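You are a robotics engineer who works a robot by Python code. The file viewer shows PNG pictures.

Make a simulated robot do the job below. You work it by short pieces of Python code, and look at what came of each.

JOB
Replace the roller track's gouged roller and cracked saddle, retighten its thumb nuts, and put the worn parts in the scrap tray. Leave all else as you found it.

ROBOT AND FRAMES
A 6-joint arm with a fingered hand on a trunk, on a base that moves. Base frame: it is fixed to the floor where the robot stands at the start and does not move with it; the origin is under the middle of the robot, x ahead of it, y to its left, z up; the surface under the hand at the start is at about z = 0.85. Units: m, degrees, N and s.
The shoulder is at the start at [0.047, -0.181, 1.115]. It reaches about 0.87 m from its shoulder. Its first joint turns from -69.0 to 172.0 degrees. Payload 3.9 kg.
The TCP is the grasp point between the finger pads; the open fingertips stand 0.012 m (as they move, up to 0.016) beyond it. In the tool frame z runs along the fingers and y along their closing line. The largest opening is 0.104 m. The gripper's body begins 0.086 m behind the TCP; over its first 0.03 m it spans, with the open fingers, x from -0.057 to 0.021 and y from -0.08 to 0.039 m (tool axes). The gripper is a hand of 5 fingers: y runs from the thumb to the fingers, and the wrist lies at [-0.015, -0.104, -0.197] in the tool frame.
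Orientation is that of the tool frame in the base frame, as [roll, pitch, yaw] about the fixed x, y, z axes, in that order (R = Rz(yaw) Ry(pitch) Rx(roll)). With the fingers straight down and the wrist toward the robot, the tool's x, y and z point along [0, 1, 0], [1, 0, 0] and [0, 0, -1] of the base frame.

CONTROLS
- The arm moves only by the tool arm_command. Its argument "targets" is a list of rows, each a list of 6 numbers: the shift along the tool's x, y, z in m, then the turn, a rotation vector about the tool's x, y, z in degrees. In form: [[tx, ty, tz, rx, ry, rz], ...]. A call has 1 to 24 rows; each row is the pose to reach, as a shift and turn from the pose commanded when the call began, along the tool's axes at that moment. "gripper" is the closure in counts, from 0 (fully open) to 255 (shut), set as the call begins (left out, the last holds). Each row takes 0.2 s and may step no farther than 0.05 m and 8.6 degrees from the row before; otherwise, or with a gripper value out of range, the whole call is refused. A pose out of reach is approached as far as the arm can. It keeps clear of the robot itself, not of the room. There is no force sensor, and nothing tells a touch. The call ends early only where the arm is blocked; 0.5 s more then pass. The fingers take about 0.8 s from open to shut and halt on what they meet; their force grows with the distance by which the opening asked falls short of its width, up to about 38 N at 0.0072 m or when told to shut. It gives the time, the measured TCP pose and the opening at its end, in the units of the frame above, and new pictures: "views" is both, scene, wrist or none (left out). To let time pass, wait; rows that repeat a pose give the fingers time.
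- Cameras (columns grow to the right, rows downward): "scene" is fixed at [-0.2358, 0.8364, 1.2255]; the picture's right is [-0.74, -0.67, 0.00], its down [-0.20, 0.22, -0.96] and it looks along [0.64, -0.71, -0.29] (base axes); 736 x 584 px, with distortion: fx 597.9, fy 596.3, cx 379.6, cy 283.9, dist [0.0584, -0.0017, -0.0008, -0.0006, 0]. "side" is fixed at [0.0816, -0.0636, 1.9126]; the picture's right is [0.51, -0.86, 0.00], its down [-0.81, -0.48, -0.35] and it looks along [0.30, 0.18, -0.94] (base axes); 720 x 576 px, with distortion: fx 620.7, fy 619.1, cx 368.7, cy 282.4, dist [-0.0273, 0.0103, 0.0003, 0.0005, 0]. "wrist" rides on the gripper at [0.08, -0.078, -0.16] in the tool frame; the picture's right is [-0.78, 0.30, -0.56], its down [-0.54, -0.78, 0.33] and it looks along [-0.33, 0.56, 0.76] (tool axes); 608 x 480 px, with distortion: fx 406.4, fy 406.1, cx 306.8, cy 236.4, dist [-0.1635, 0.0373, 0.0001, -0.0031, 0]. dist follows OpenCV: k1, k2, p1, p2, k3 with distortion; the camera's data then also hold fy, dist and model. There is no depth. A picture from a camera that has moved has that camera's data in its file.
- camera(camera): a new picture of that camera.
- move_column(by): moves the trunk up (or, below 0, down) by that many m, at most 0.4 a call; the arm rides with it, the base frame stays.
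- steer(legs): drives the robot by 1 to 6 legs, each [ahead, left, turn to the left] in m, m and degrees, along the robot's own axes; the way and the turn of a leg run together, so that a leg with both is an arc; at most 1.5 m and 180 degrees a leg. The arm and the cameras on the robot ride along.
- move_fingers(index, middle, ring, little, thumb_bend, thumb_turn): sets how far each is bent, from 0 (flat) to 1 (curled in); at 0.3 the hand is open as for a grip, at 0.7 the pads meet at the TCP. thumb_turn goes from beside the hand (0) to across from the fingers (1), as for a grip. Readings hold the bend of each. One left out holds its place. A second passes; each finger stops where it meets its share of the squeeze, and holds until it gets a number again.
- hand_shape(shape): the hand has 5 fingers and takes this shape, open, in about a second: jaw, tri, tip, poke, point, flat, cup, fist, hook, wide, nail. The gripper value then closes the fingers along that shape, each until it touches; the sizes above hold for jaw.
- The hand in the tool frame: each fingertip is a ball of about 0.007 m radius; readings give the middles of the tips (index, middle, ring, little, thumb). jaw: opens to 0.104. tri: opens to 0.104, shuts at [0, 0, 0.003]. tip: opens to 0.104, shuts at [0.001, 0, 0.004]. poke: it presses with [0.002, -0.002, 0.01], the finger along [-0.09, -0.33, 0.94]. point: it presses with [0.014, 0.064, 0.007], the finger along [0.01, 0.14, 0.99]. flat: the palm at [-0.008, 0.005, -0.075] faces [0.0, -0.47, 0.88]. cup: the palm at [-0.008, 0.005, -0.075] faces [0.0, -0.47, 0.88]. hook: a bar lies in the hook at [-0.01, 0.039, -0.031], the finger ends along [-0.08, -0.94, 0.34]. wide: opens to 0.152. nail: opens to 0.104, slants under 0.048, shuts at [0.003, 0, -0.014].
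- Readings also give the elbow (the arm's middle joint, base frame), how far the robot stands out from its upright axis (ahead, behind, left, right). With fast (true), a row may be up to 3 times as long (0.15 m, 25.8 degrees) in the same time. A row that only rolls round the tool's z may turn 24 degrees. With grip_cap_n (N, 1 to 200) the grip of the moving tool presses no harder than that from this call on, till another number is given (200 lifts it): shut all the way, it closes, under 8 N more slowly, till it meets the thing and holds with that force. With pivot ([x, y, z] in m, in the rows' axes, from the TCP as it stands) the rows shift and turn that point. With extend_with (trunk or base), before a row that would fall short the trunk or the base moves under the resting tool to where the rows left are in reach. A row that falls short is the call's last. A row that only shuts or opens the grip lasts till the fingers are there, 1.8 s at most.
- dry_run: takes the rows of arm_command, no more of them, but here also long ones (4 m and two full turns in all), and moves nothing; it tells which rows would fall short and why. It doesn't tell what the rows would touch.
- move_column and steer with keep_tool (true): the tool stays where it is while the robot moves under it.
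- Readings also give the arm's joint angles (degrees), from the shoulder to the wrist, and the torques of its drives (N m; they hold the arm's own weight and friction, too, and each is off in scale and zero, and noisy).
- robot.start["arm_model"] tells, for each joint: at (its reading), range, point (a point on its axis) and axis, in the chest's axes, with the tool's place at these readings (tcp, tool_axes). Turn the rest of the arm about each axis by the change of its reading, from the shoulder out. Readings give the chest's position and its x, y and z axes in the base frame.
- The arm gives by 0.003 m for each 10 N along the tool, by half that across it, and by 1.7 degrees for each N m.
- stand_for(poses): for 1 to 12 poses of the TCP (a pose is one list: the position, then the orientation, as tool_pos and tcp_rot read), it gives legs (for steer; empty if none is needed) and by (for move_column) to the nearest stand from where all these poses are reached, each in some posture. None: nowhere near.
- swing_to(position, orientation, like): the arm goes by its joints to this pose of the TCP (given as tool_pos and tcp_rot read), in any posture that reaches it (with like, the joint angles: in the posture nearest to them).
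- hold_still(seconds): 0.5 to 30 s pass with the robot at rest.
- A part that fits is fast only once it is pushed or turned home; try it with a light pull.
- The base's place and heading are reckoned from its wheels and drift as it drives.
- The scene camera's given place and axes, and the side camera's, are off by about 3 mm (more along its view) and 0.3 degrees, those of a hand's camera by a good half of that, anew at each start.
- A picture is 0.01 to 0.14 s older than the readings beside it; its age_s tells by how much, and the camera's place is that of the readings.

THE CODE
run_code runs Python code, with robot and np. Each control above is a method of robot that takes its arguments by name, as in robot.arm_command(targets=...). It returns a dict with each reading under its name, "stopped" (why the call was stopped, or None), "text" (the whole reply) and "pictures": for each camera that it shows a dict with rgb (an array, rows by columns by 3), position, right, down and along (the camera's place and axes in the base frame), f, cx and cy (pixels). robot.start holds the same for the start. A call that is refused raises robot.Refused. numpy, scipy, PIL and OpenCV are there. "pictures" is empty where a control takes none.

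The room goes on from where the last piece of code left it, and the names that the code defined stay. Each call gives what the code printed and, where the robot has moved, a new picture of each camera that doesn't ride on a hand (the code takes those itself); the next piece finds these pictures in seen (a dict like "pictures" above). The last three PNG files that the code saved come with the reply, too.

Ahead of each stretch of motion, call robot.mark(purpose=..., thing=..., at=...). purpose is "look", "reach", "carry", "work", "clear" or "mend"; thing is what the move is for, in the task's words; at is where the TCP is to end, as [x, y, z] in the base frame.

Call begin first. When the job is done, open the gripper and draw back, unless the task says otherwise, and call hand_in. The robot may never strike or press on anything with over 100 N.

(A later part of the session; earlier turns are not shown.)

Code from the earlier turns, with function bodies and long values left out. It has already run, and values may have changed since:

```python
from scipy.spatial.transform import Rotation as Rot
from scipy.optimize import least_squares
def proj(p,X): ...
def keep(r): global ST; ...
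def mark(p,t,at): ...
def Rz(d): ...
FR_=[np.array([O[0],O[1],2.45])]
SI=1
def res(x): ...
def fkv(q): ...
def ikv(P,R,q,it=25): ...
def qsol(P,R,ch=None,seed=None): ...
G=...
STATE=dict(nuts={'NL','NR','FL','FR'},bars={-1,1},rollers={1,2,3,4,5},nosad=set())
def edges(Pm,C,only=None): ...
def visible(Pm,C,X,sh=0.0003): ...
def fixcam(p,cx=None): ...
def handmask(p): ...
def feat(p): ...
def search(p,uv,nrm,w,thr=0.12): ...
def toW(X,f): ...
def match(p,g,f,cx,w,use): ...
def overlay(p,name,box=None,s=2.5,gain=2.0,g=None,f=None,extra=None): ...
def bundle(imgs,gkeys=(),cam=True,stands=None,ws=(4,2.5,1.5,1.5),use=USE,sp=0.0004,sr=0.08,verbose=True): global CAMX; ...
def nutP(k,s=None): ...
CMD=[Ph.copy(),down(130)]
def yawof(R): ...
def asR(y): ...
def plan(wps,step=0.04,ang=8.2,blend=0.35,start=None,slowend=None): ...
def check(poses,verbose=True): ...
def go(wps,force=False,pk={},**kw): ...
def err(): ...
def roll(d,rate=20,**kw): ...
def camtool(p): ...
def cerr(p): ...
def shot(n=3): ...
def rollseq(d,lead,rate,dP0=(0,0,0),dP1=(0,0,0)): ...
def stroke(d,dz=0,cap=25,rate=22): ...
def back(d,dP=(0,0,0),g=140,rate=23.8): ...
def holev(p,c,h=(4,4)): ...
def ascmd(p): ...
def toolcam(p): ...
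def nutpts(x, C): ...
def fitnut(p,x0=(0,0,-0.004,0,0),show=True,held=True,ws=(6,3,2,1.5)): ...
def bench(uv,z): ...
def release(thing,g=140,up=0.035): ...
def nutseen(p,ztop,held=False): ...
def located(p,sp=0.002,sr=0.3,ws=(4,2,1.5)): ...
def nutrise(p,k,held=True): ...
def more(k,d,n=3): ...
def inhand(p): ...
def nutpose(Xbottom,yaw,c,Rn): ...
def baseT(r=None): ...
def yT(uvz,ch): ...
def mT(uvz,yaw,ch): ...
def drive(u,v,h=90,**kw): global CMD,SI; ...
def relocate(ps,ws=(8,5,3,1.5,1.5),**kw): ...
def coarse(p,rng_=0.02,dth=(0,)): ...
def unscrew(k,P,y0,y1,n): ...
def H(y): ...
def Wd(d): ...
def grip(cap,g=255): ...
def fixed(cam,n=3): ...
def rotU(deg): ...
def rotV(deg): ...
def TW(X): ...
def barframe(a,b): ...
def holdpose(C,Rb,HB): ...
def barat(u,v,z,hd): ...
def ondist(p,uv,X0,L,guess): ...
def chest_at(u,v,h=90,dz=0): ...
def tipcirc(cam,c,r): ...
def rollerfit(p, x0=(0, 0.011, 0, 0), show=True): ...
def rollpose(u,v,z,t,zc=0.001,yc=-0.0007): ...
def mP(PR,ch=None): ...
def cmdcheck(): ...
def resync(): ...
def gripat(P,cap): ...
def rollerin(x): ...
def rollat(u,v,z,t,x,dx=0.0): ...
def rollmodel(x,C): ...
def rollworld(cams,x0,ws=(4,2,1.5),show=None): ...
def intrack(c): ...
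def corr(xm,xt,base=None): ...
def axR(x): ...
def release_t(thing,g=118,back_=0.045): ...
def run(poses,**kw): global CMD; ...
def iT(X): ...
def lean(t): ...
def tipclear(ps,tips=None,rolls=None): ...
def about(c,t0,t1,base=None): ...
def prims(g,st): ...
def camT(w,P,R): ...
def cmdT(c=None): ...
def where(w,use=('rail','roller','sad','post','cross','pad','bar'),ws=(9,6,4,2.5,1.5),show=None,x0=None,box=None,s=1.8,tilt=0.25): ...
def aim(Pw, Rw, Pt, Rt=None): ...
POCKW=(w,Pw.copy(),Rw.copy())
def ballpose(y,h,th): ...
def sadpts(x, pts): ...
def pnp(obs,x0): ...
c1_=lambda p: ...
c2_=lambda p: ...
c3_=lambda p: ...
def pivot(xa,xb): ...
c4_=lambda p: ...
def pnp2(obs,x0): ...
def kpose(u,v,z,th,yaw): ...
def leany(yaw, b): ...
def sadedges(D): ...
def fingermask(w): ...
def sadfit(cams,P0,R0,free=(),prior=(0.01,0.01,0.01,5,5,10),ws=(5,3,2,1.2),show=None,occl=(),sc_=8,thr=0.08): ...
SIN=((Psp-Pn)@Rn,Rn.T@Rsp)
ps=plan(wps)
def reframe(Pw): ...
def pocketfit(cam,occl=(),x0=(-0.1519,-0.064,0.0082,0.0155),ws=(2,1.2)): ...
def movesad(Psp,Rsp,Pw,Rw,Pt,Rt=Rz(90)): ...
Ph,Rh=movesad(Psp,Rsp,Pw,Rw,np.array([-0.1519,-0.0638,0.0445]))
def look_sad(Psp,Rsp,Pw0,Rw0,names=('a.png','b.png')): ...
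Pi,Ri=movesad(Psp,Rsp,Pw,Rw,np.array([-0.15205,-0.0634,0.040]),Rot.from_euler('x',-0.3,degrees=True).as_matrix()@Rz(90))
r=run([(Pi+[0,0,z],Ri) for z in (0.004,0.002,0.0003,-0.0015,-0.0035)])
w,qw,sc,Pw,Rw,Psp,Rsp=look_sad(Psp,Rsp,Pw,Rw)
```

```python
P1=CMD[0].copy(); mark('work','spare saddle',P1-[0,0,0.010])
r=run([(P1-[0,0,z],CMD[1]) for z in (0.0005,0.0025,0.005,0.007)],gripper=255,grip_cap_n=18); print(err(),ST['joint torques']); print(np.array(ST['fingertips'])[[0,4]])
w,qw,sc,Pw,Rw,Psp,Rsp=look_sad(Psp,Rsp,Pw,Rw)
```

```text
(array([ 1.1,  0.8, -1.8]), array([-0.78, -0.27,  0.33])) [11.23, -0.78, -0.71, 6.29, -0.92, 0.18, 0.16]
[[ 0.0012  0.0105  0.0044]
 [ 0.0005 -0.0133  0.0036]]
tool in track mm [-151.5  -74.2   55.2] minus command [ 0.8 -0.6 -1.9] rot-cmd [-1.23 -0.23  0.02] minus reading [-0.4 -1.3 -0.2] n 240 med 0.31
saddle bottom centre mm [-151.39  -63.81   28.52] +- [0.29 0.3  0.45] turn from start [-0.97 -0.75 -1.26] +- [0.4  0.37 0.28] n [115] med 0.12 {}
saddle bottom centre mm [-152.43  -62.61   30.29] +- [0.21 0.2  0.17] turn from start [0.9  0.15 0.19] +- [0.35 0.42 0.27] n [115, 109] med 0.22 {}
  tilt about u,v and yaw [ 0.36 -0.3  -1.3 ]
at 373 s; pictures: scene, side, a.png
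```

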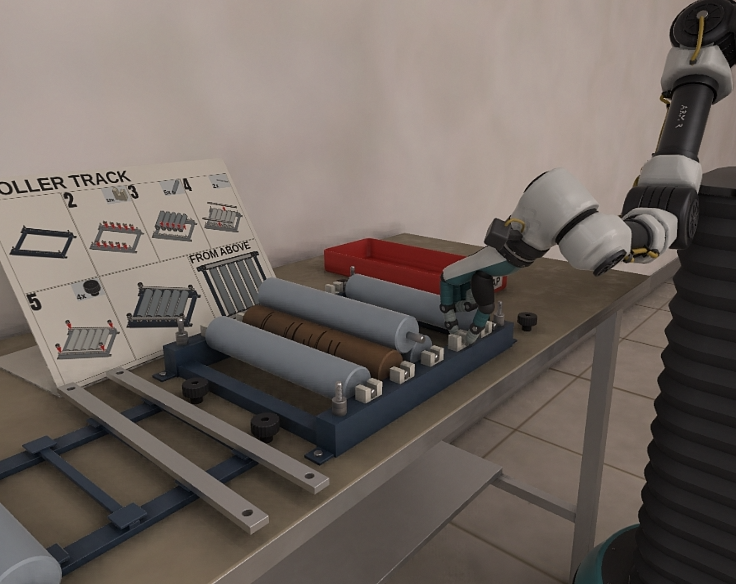

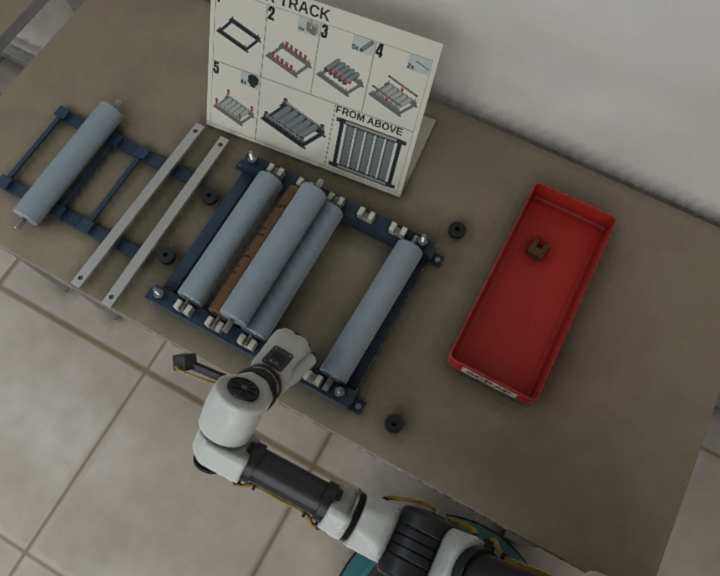

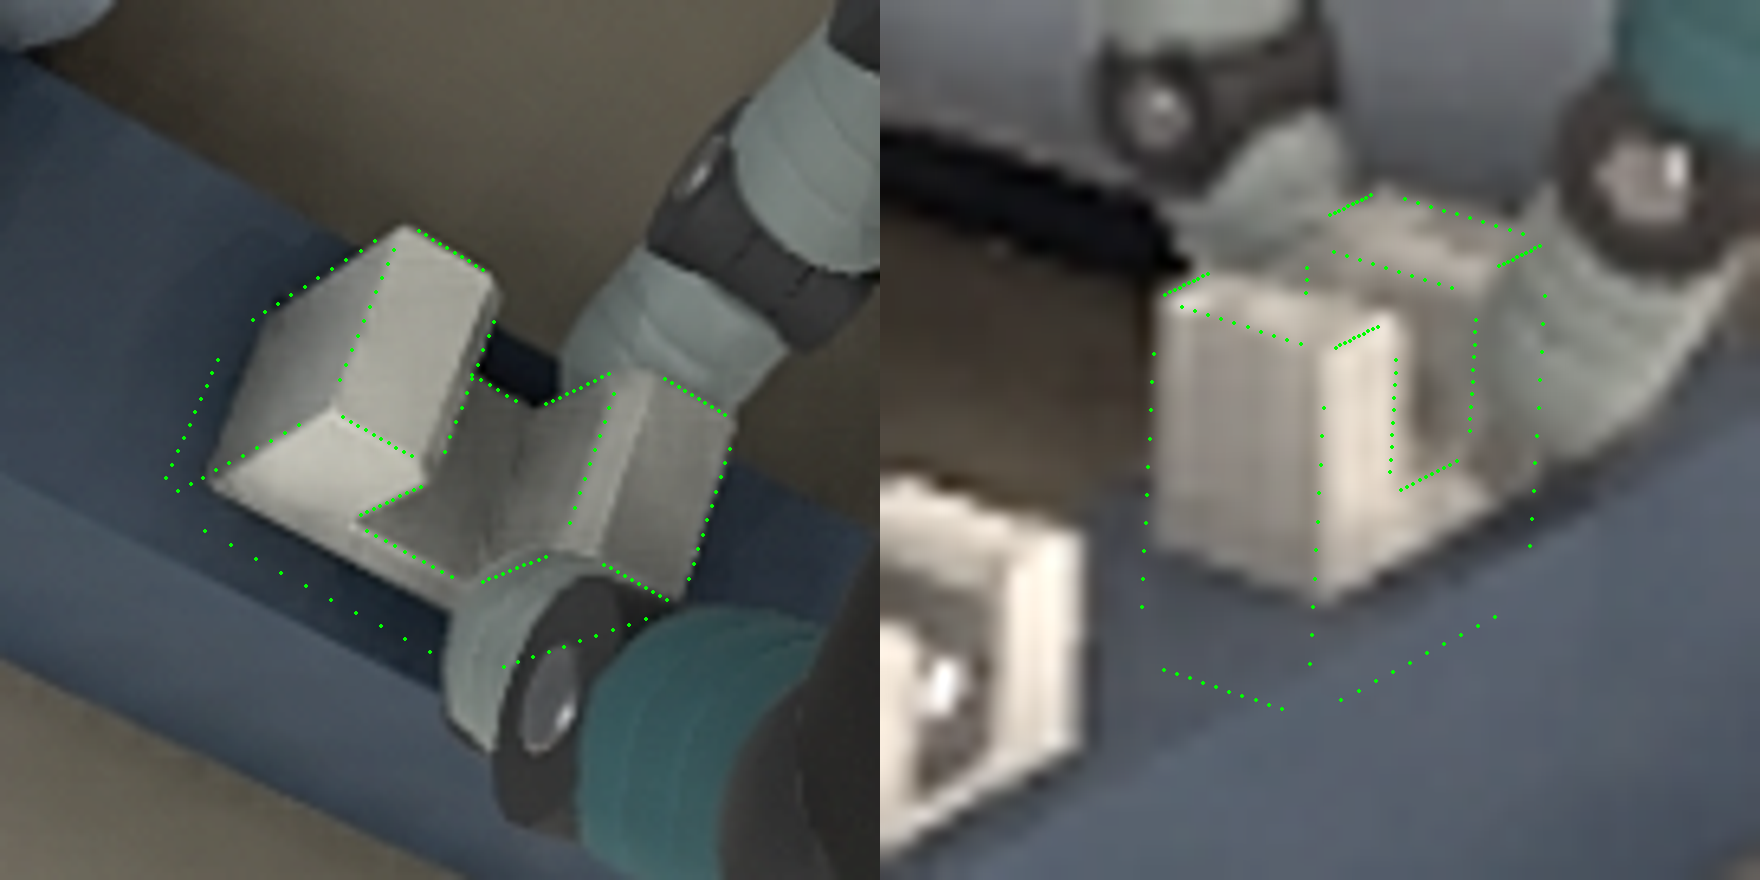

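```python
P2=CMD[0].copy(); mark('work','spare saddle',P2-[0,0,0.003])
r=run([(P2-[0,0,z],CMD[1]) for z in (0.001,0.0035,0.006,0.008,0.0095)],gripper=255,grip_cap_n=26); print(err(),ST['joint torques']); print(np.array(ST['fingertips'])[[0,4]])
w,qw,sc,Pw,Rw,Psp,Rsp=look_sad(Psp,Rsp,Pw,Rw)
oc=[('box',np.array([-G['un'],0,G['hr']/2]),np.array([G['wr'],G['lr'],G['hr']/2]),'r')]
print('scene only: new, then neighbours 5 and 3')
for v in (-0.064,-0.128,0.0): sadfit([sc],np.array([-0.152,v,0.028]),Rz(90),prior=(0.0004,0.0004,0.003,0.5,0.5,0.5),occl=oc,ws=(3,2,2))
```

```text
(array([ 0.6, -0. ,  3.5]), array([-0.17, -0.65,  0.21])) [7.89, -0.66, -0.58, 3.86, -0.12, -0.1, 0.07]
[[ 0.0012  0.0105  0.0044]
 [ 0.0006 -0.0133  0.0018]]
tool in track mm [-151.6  -73.6   51. ] minus command [ 0.6 -0.   3.4] rot-cmd [-0.72 -0.47 -0.04] minus reading [ 0.1  0.1 -0.2] n 238 med 0.3
saddle bottom centre mm [-151.84  -63.01   24.97] +- [0.36 0.37 0.54] turn from start [-1.03  0.86  1.03] +- [0.45 0.37 0.31] n [102] med 0.12 {}
saddle bottom centre mm [-152.78  -62.17   26.56] +- [0.19 0.22 0.18] turn from start [0.33 0.49 0.66] +- [0.38 0.37 0.34] n [108, 100] med 0.22 {}
  tilt about u,v and yaw [0.17 0.81 0.33]
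scene only: new, then neighbours 5 and 3
saddle bottom centre mm [-151.76  -63.85   26.1 ] +- [0.28 0.36 0.25] turn from start [-0.1   0.24  0.03] +- [0.42 0.45 0.45] n [100] med 0.25 {}
saddle bottom centre mm [-152.17 -128.09   29.1 ] +- [0.27 0.36 0.32] turn from start [-0.06 -0.04  0.07] +- [0.46 0.46 0.46] n [76] med 0.25 {}
saddle bottom centre mm [-152.12   -0.08   26.35] +- [0.28 0.35 0.24] turn from start [-0.1   0.04  0.03] +- [0.4  0.45 0.44] n [112] med 0.16 {}
at 375 s; pictures: scene, side, a.png
```

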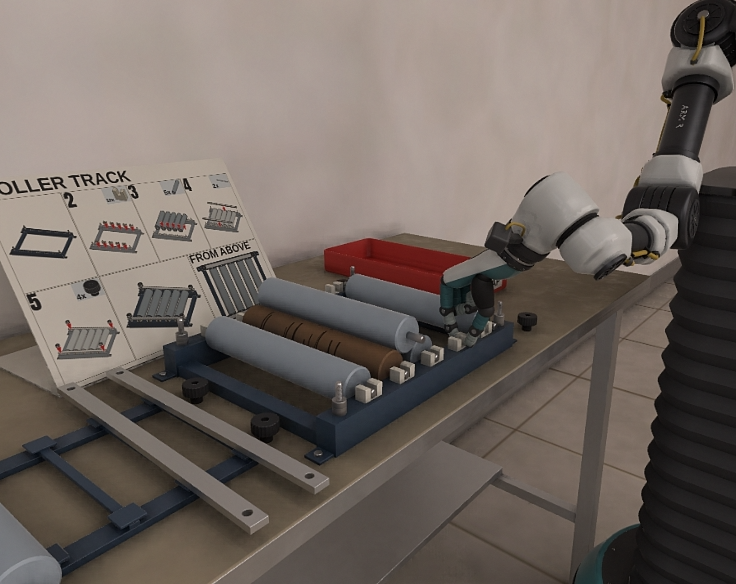

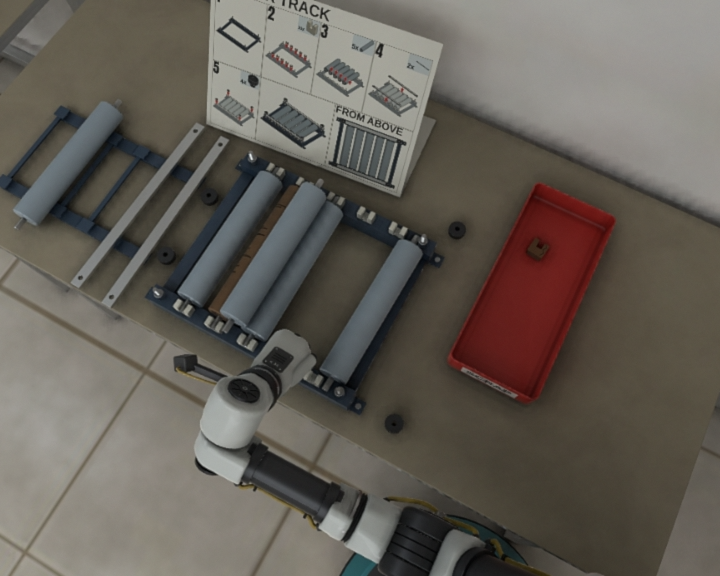

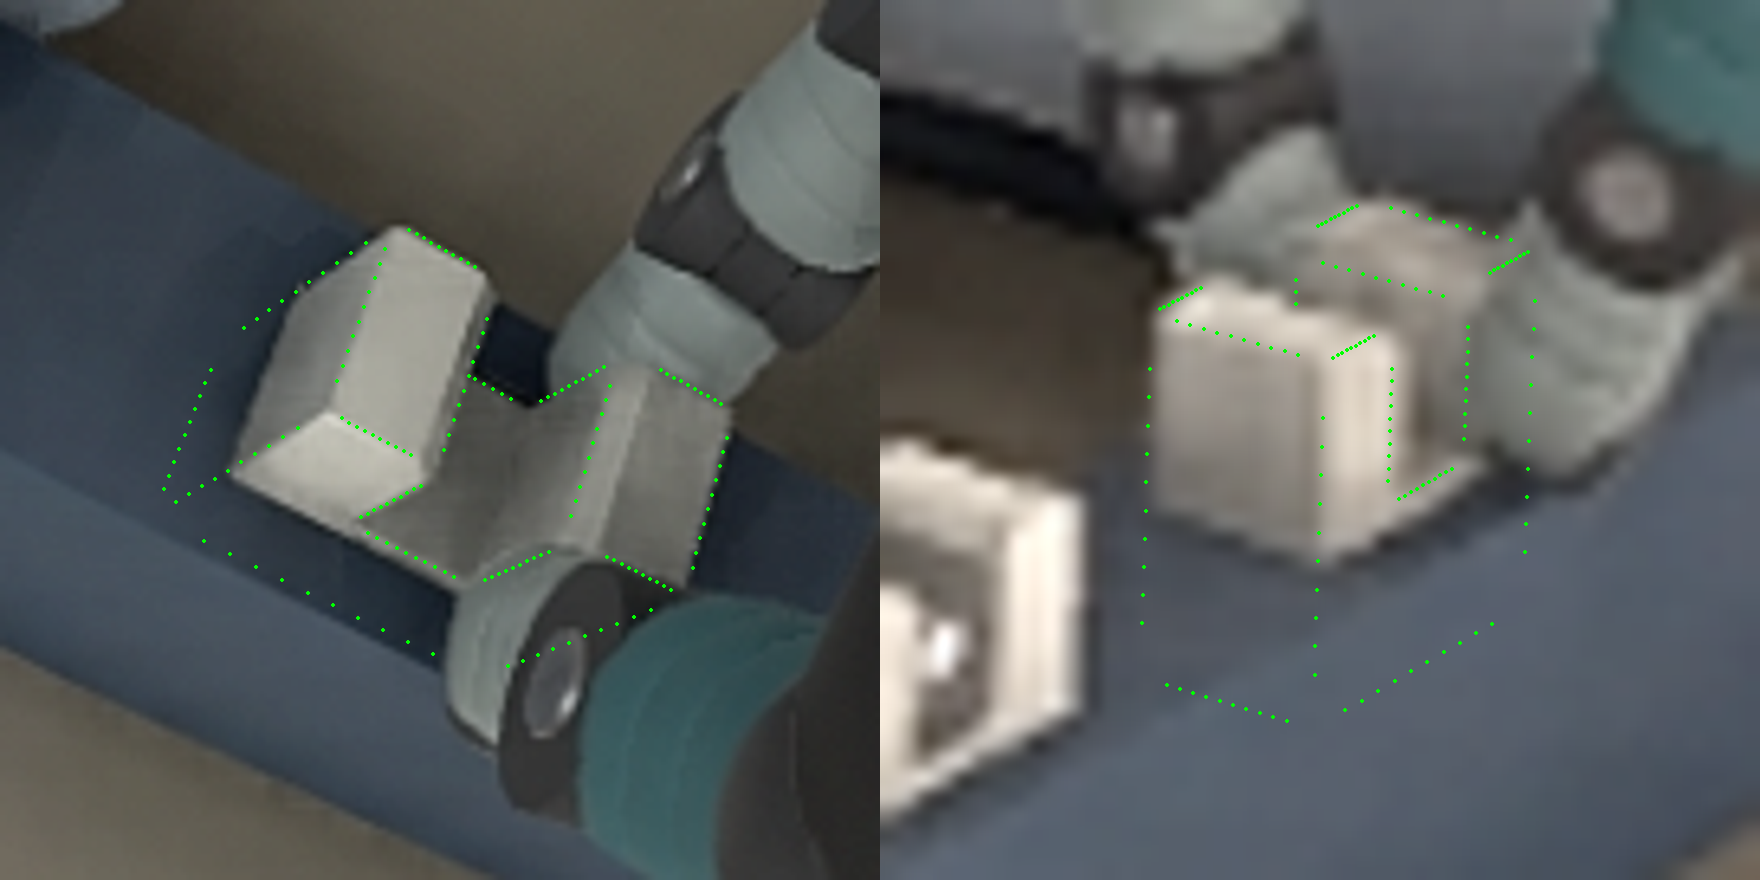

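```python
P3=CMD[0].copy(); mark('work','spare saddle',P3+[0,0,0.0053])
r=run([(P3+[0,0,z],CMD[1]) for z in (0.003,0.006,0.0078)],gripper=255,grip_cap_n=22); print(err(),ST['joint torques']); print(np.array(ST['fingertips'])[[0,4]])
w,qw,sc,Pw,Rw,Psp,Rsp=look_sad(Psp,Rsp,Pw,Rw)
for v in (-0.064,0.0): sadfit([sc],np.array([-0.152,v,0.0268]),Rz(90),prior=(0.0004,0.0004,0.003,0.5,0.5,0.5),occl=oc,ws=(3,2,2))
```

```text
(array([-0.3,  0.7, -4.6]), array([-0.57, -0.46,  0.12])) [11.41, -0.85, -0.84, 6.95, -1.03, 0.03, 0.14]
[[ 0.0012  0.0105  0.0044]
 [ 0.0018 -0.0131  0.003 ]]
tool in track mm [-151.8  -73.8   51.8] minus command [ 0.5 -0.2 -3.7] rot-cmd [-0.99 -0.31 -0.02] minus reading [ 0.7 -0.9  0.9] n 241 med 0.32
saddle bottom centre mm [-151.74  -62.87   25.27] +- [0.35 0.38 0.54] turn from start [ 0.91 -0.92 -0.97] +- [0.46 0.38 0.33] n [102] med 0.12 {}
saddle bottom centre mm [-152.59  -62.01   26.72] +- [0.19 0.2  0.17] turn from start [0.51 0.21 0.29] +- [0.35 0.36 0.3 ] n [105, 89] med 0.16 {}
  tilt about u,v and yaw [ 1.33  0.26 -0.33]
saddle bottom centre mm [-151.87  -63.93   26.31] +- [0.28 0.36 0.25] turn from start [ 0.12  0.11 -0.04] +- [0.41 0.45 0.46] n [103] med 0.22 {}
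saddle bottom centre mm [-152.1    -0.08   26.33] +- [0.28 0.35 0.24] turn from start [-0.09  0.01  0.02] +- [0.4  0.45 0.44] n [111] med 0.15 {}
at 375 s; pictures: scene, side, a.png
```

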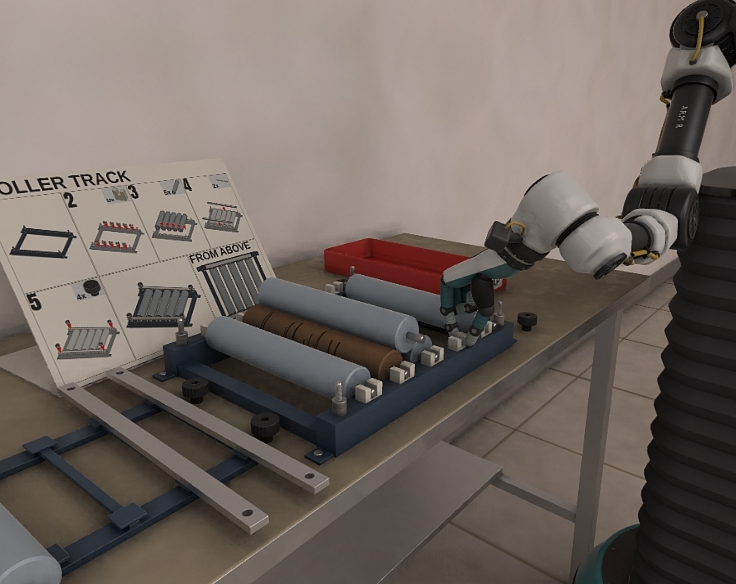

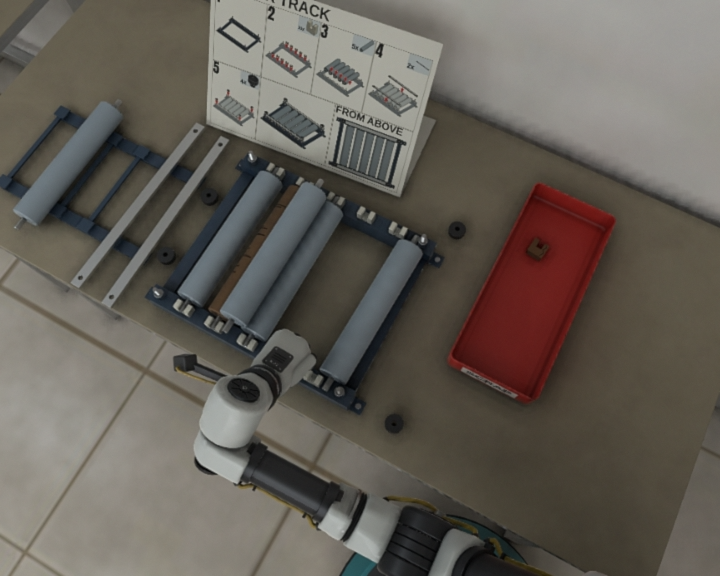

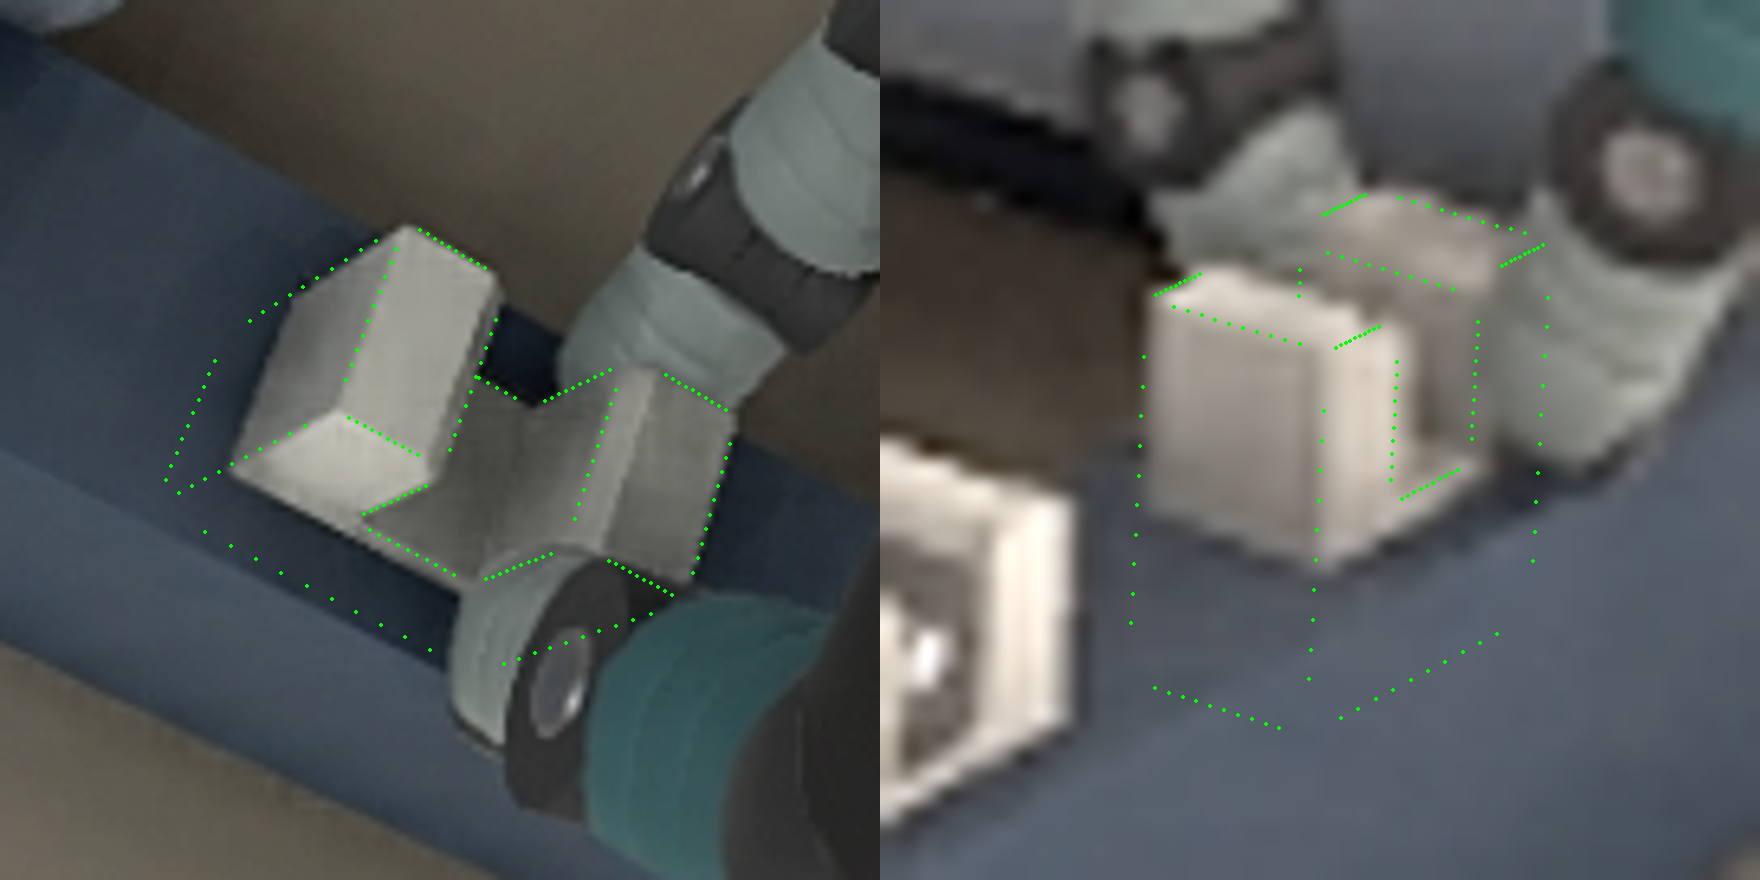

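```python
STATE['nosad']=set(); P4_=CMD[0].copy(); mark('clear','spare saddle',P4_+[0,0,0.05])
r=run([(P4_-[0,0,0.0018],CMD[1]),(P4_-[0,0,0.0016],CMD[1]),(P4_+[0,0,0.004],CMD[1]),(P4_+[0,0,0.025],CMD[1])],gripper=170)
mark('reach','roller parked on the track',TW([0.001,0.0316,0.085]))
wps=[(TW([-0.14,-0.07,0.115]),H(100)),(TW([-0.05,-0.01,0.14]),H(155)),(TW([0.001,0.0316,0.135]),H(180))]
ps=plan(wps); m=check(ps)
if m>4:
    r=run(ps); r=keep(robot.hand_shape(shape='tri')); print(err(),ST['bend'])
    sc,sd=fixed('scene',5),fixed('side',5); xp4=rollworld([sc,sd],[0,0.032,0.083,0,0]); xp5=rollworld([sc,sd],[-0.002,-0.159,0.045,-0.03,0])
    for v in (-0.064,0.0,-0.128): sadfit([sc],np.array([-0.152,v,0.0268]),Rz(90),prior=(0.0004,0.0004,0.003,0.5,0.5,0.5),occl=oc,ws=(3,2,2))
    w=shot(); x,im=rollerfit(w,(0,0.051,0,0)); im.save('a.png'); Pw,Rw=where(w)
```

```text
rows 13 min margin 15.2 at 1 max dq 12.0 lowest elbow [-0.2637 -0.3882  1.0481]
(array([-0.1, -1.8, -2.6]), array([-0.68, -0.34,  0.3 ])) [0.32, 0.33, 0.95, 0.96, 0.3, 0.98]
roller u,v,z mm [ 0. 32. 83.] yaw,pitch [0. 0.] n [0, 0] med nan
roller u,v,z mm [2194.6 -196.9 -216.6] yaw,pitch [  0.63 -22.73] n [0, 0] med nan
saddle bottom centre mm [-151.95  -63.96   26.2 ] +- [0.27 0.36 0.24] turn from start [ 0.01  0.14 -0.2 ] +- [0.41 0.46 0.44] n [105] med 0.13 {}
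saddle bottom centre mm [-152.09   -0.07   26.34] +- [0.28 0.35 0.24] turn from start [-0.07 -0.    0.03] +- [0.4  0.45 0.44] n [110] med 0.14 {}
saddle bottom centre mm [-151.9  -127.94   26.28] +- [0.27 0.36 0.23] turn from start [-0.06  0.15 -0.14] +- [0.42 0.46 0.45] n [108] med 0.17 {}
roller in tool y,z mm [ 2.7 50.4] yaw,pitch deg [ 0.22 -0.2 ] n 80 med 0.06
tool in track mm [ -0.6  30.4 130.9] minus command [-1.6 -1.2 -4.1] rot-cmd [-0.65 -0.38  0.03] minus reading [-1.3  0.6 -1.5] n 347 med 0.35
at 381 s; pictures: scene, side, a.png
```

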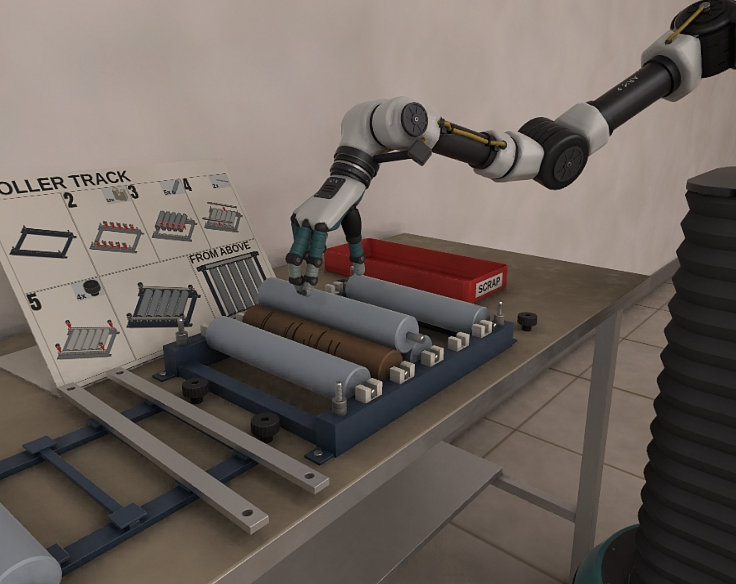

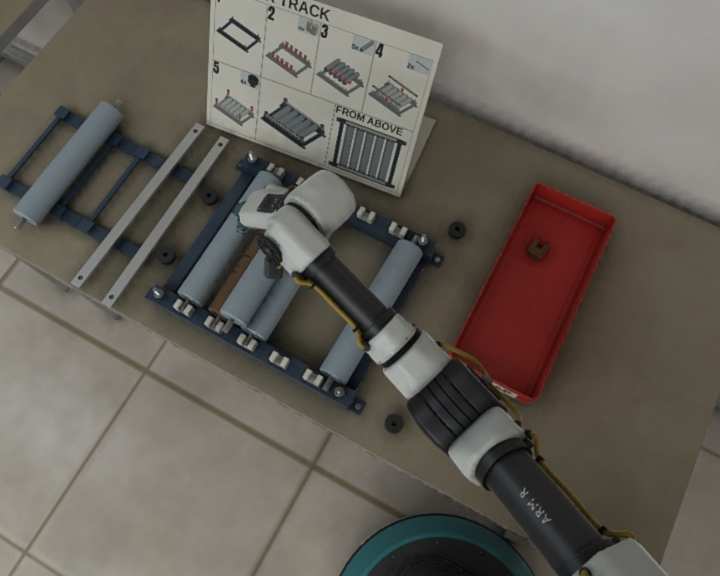

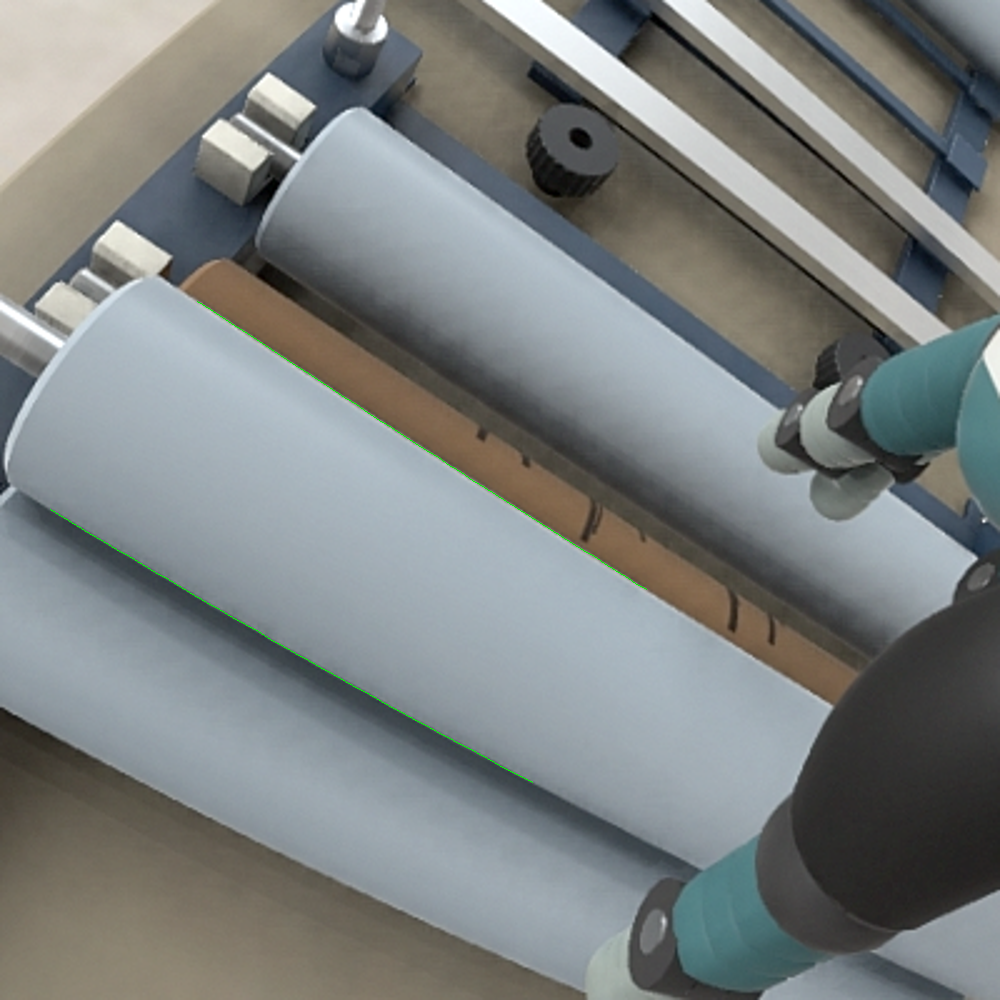

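```python
def rw(x0,cams=None,**kw):
    old=STATE['extra']; STATE['extra']={e for e in old if abs(e[1]-x0[1])>0.02 or abs(e[2]-x0[2])>0.02}
    try: return rollworld(cams or [fixed('scene',4),fixed('side',4)],x0,**kw)
    finally: STATE['extra']=old
xp4=rw([0,0.032,0.083,0,0]); xp5=rw([-0.002,-0.159,0.045,-0.03,0])
Pg=CMD[0]+CMD[1]@[-0.0015,x[0]-0.0004,0.0472]; Rg=CMD[1].copy(); mark('reach','roller parked on the track',Pg)
r=run([(Pg+[0,0,z],Rg) for z in (0.036,0.020,0.007,0.001)],gripper=115); r=gripat(Pg,32); print(err(),ST['grip_width']); print(np.array(ST['fingertips'])[[0,1,4]])
w=shot(); xg,im=rollerfit(w,(0,0.002,0,0)); im.save('a.png')
```

```text
roller u,v,z mm [ 0.9 31.5 82.8] yaw,pitch [-0.1  -0.02] n [78, 70] med 0.1
roller u,v,z mm [  -2.2 -158.8   45. ] yaw,pitch [-1.75  0.01] n [86, 108] med 0.17
(array([ 0.2, -0. , -2.2]), array([-0.69, -0.24,  0.2 ])) 0.0365
[[ 0.0088  0.0273  0.0037]
 [-0.0093  0.0262  0.0038]
 [-0.0008 -0.0306  0.0032]]
roller in tool y,z mm [-1.4  3.7] yaw,pitch deg [ 0.12 -0.36] n 75 med 0.05
at 384 s; pictures: scene, side, a.png
```

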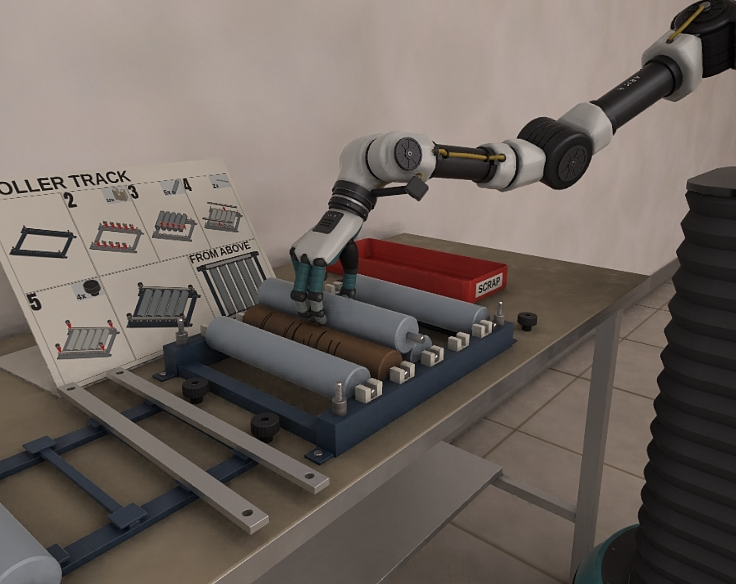

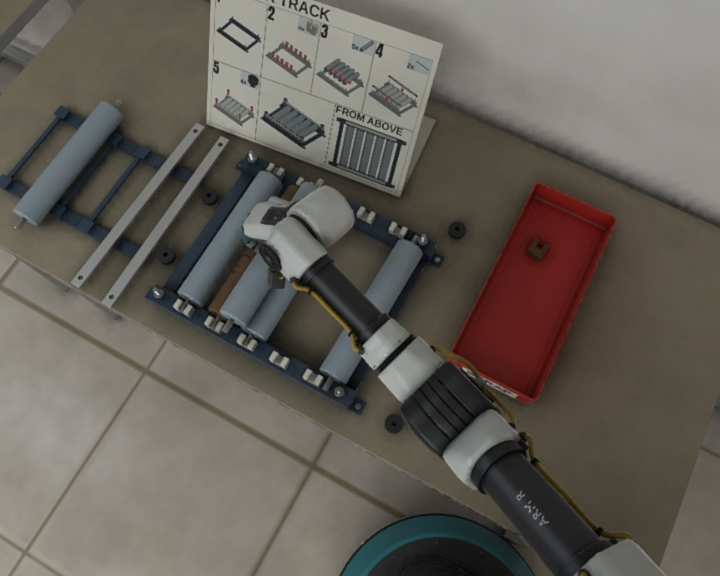

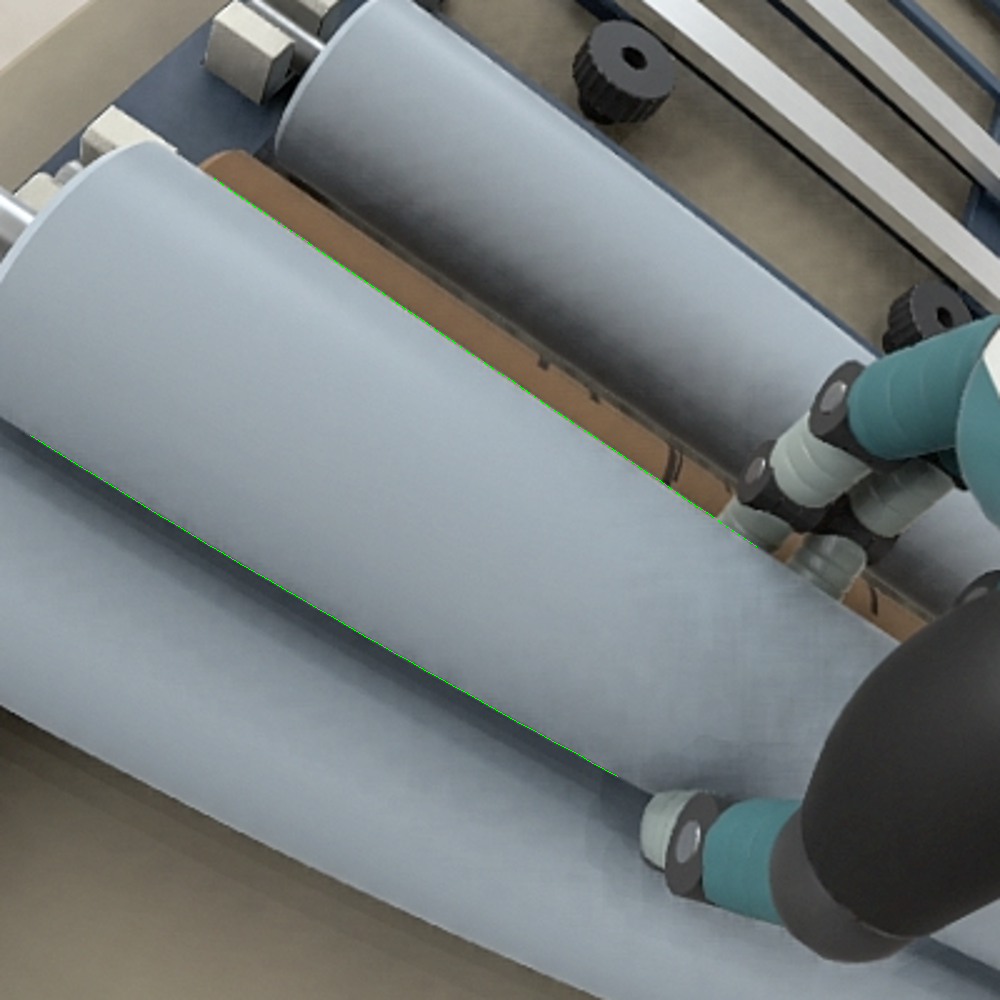

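```python
STATE['extra']={(-0.002,-0.159,0.045)}
GR=(CMD[0].copy(),CMD[1].copy()); cg=CMD[0]+CMD[1]@[0,xg[0],xg[1]]; c0T=np.array([xp4[0],xp4[1],xp4[2]])
def rel(u,v,z,dt):  # pose that puts the held roller at u,v,z (as the fixed cameras read it), leaned dt from the grip
    D=rotU(dt); return cg+Wd(np.array([u,v,z])-c0T)+D@(GR[0]-cg),D@GR[1]
mark('carry','roller parked on the track',rel(-0.0007,-0.063,0.046,22)[0])
wps=[rel(0.001,0.030,0.108,0)+(0.015,),rel(0,-0.012,0.116,10)+(0.03,),rel(-0.0007,-0.058,0.102,20)+(0.03,),rel(-0.0007,-0.063,0.073,22)+(0.015,)]
ps=plan(wps); m=check(ps); r=run(ps); print(err())
w=shot(); xg2,im=rollerfit(w,xg); xm=rw([0,-0.063,0.072,0,0],show='b.png')
for i in (1,2,3): STATE['rollers'].discard(i); rw([0,(3-i)*0.064,0.046,0,0]); STATE['rollers'].add(i)
```

```text
rows 9 min margin 43.7 at 0 max dq 15.0 lowest elbow [-0.0657 -0.5368  1.0671]
(array([-1.2,  2.1,  0.5]), array([-0.77, -0.45,  0.49]))
roller in tool y,z mm [-1.5  3.8] yaw,pitch deg [0.43 0.03] n 75 med 0.05
roller u,v,z mm [ -0.4 -60.   73.5] yaw,pitch [ 0.25 -0.7 ] n [114, 114] med 0.25
roller u,v,z mm [ -1.5 128.2  46.2] yaw,pitch [-0.07 -0.08] n [119, 125] med 0.14
roller u,v,z mm [-1.5 64.9 45.7] yaw,pitch [-0.01 -0.04] n [67, 112] med 0.12
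roller u,v,z mm [-1.4 -0.1 46. ] yaw,pitch [0.02 0.07] n [66, 113] med 0.1
at 387 s; pictures: scene, side, b.png
```

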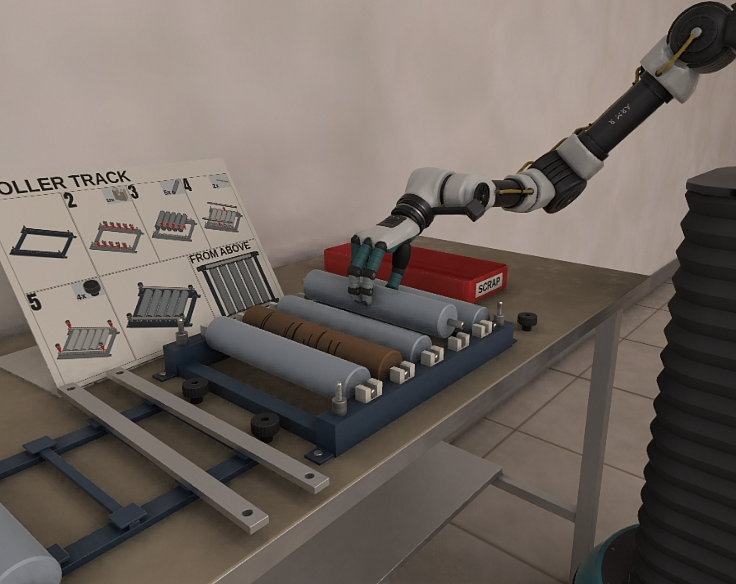

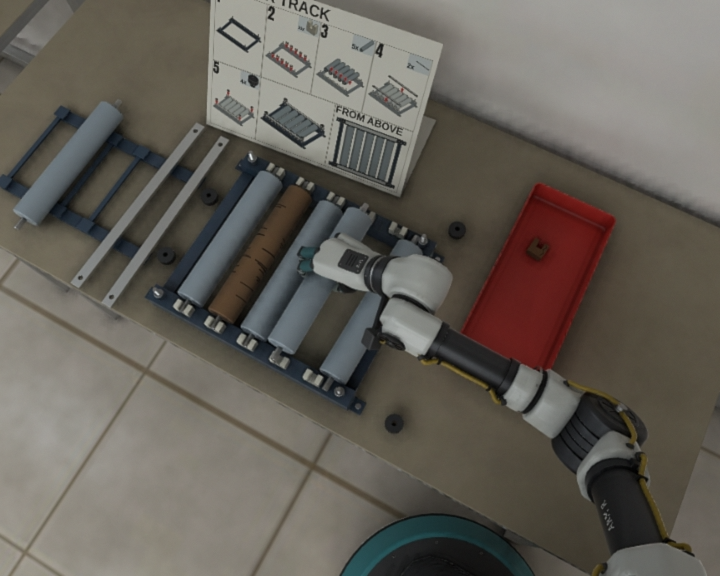

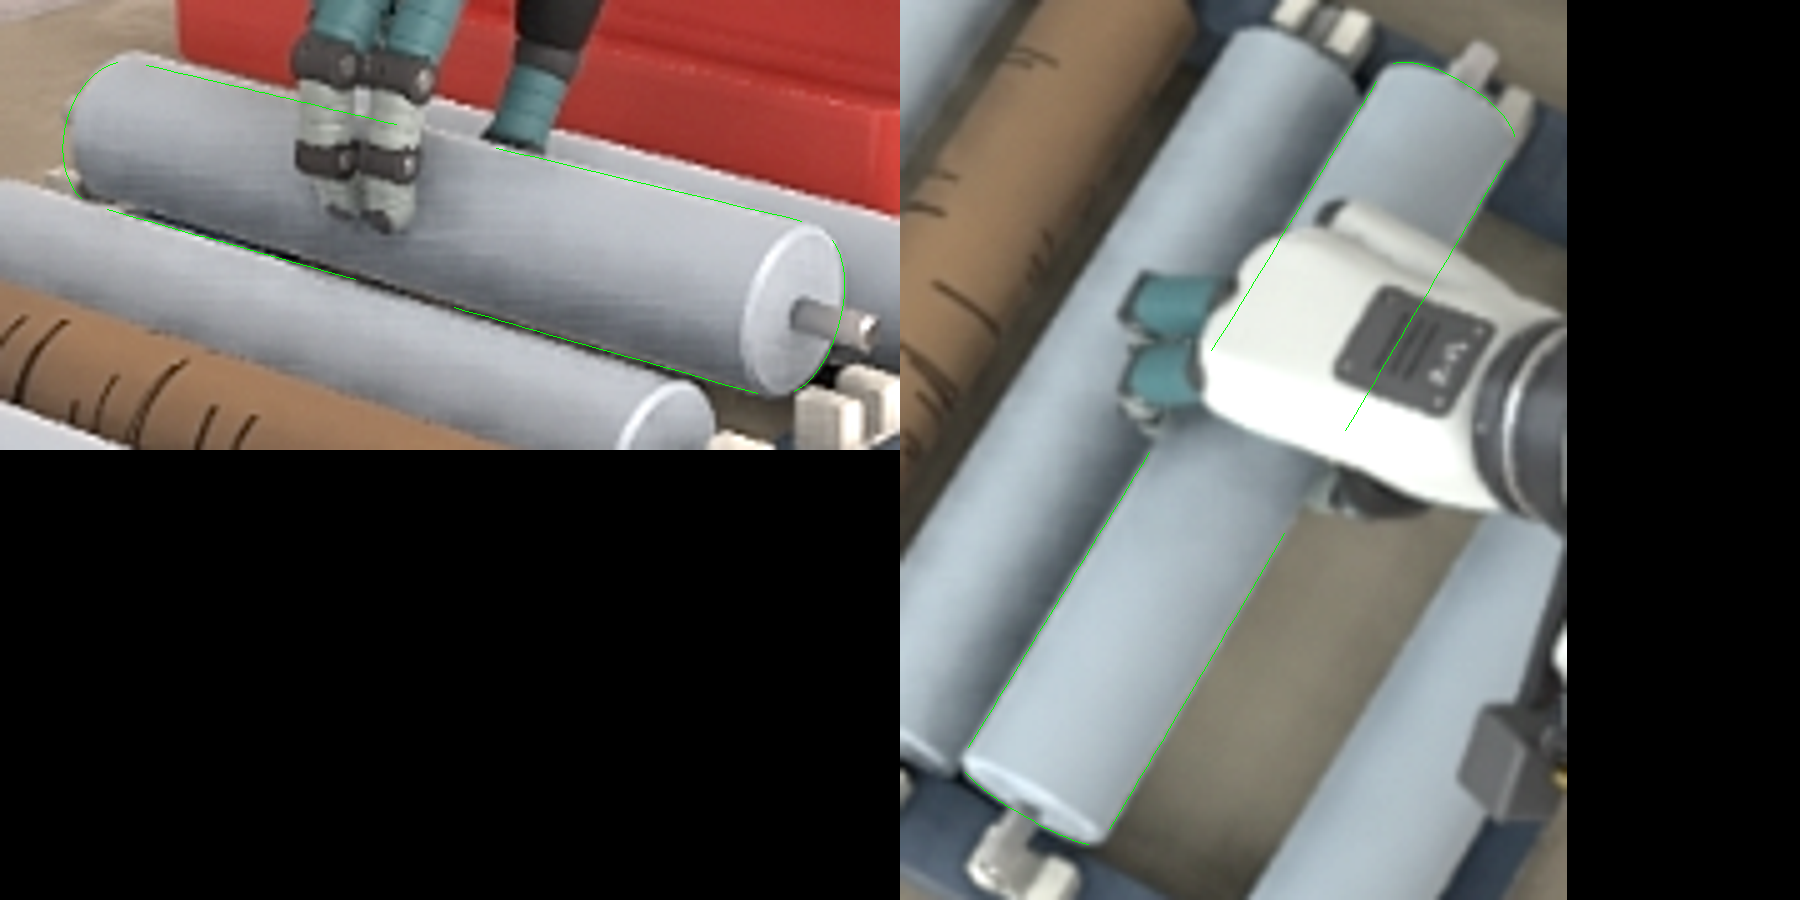

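```python
cams=[fixed('scene',8),fixed('side',8)]
xm=rw([-0.001,-0.061,0.0745,0.003,0.005],cams,ws=(2,1.5,1.2,1),show='b.png')
STATE['extra'].add((0,-0.061,0.074)); Pw,Rw=where(w); STATE['extra'].discard((0,-0.061,0.074))
def wroll(Pw,Rw,x):
    c,a=rollerin(x); c=Pw+Rw@c; a=Rw@a; a=a*np.sign(a[0]); print('by wrist v,z',(c[1:]*1e3).round(1),'yaw,pitch',np.degrees(a[1:]).round(2)); return c,a
wroll(Pw,Rw,xg2)
```

```text
roller u,v,z mm [ -0.9 -60.7  75.1] yaw,pitch [-0.17  0.13] n [125, 108] med 0.14
tool in track mm [ -0.6 -60.1  79.1] minus command [-1.5  2.1  0.8] rot-cmd [-1.04 -0.22  0.26] minus reading [-0.5 -0.1  0.4] n 343 med 0.35
by wrist v,z [-60.1  75. ] yaw,pitch [-0.15  0.09]
at 387 s; pictures: b.png
```

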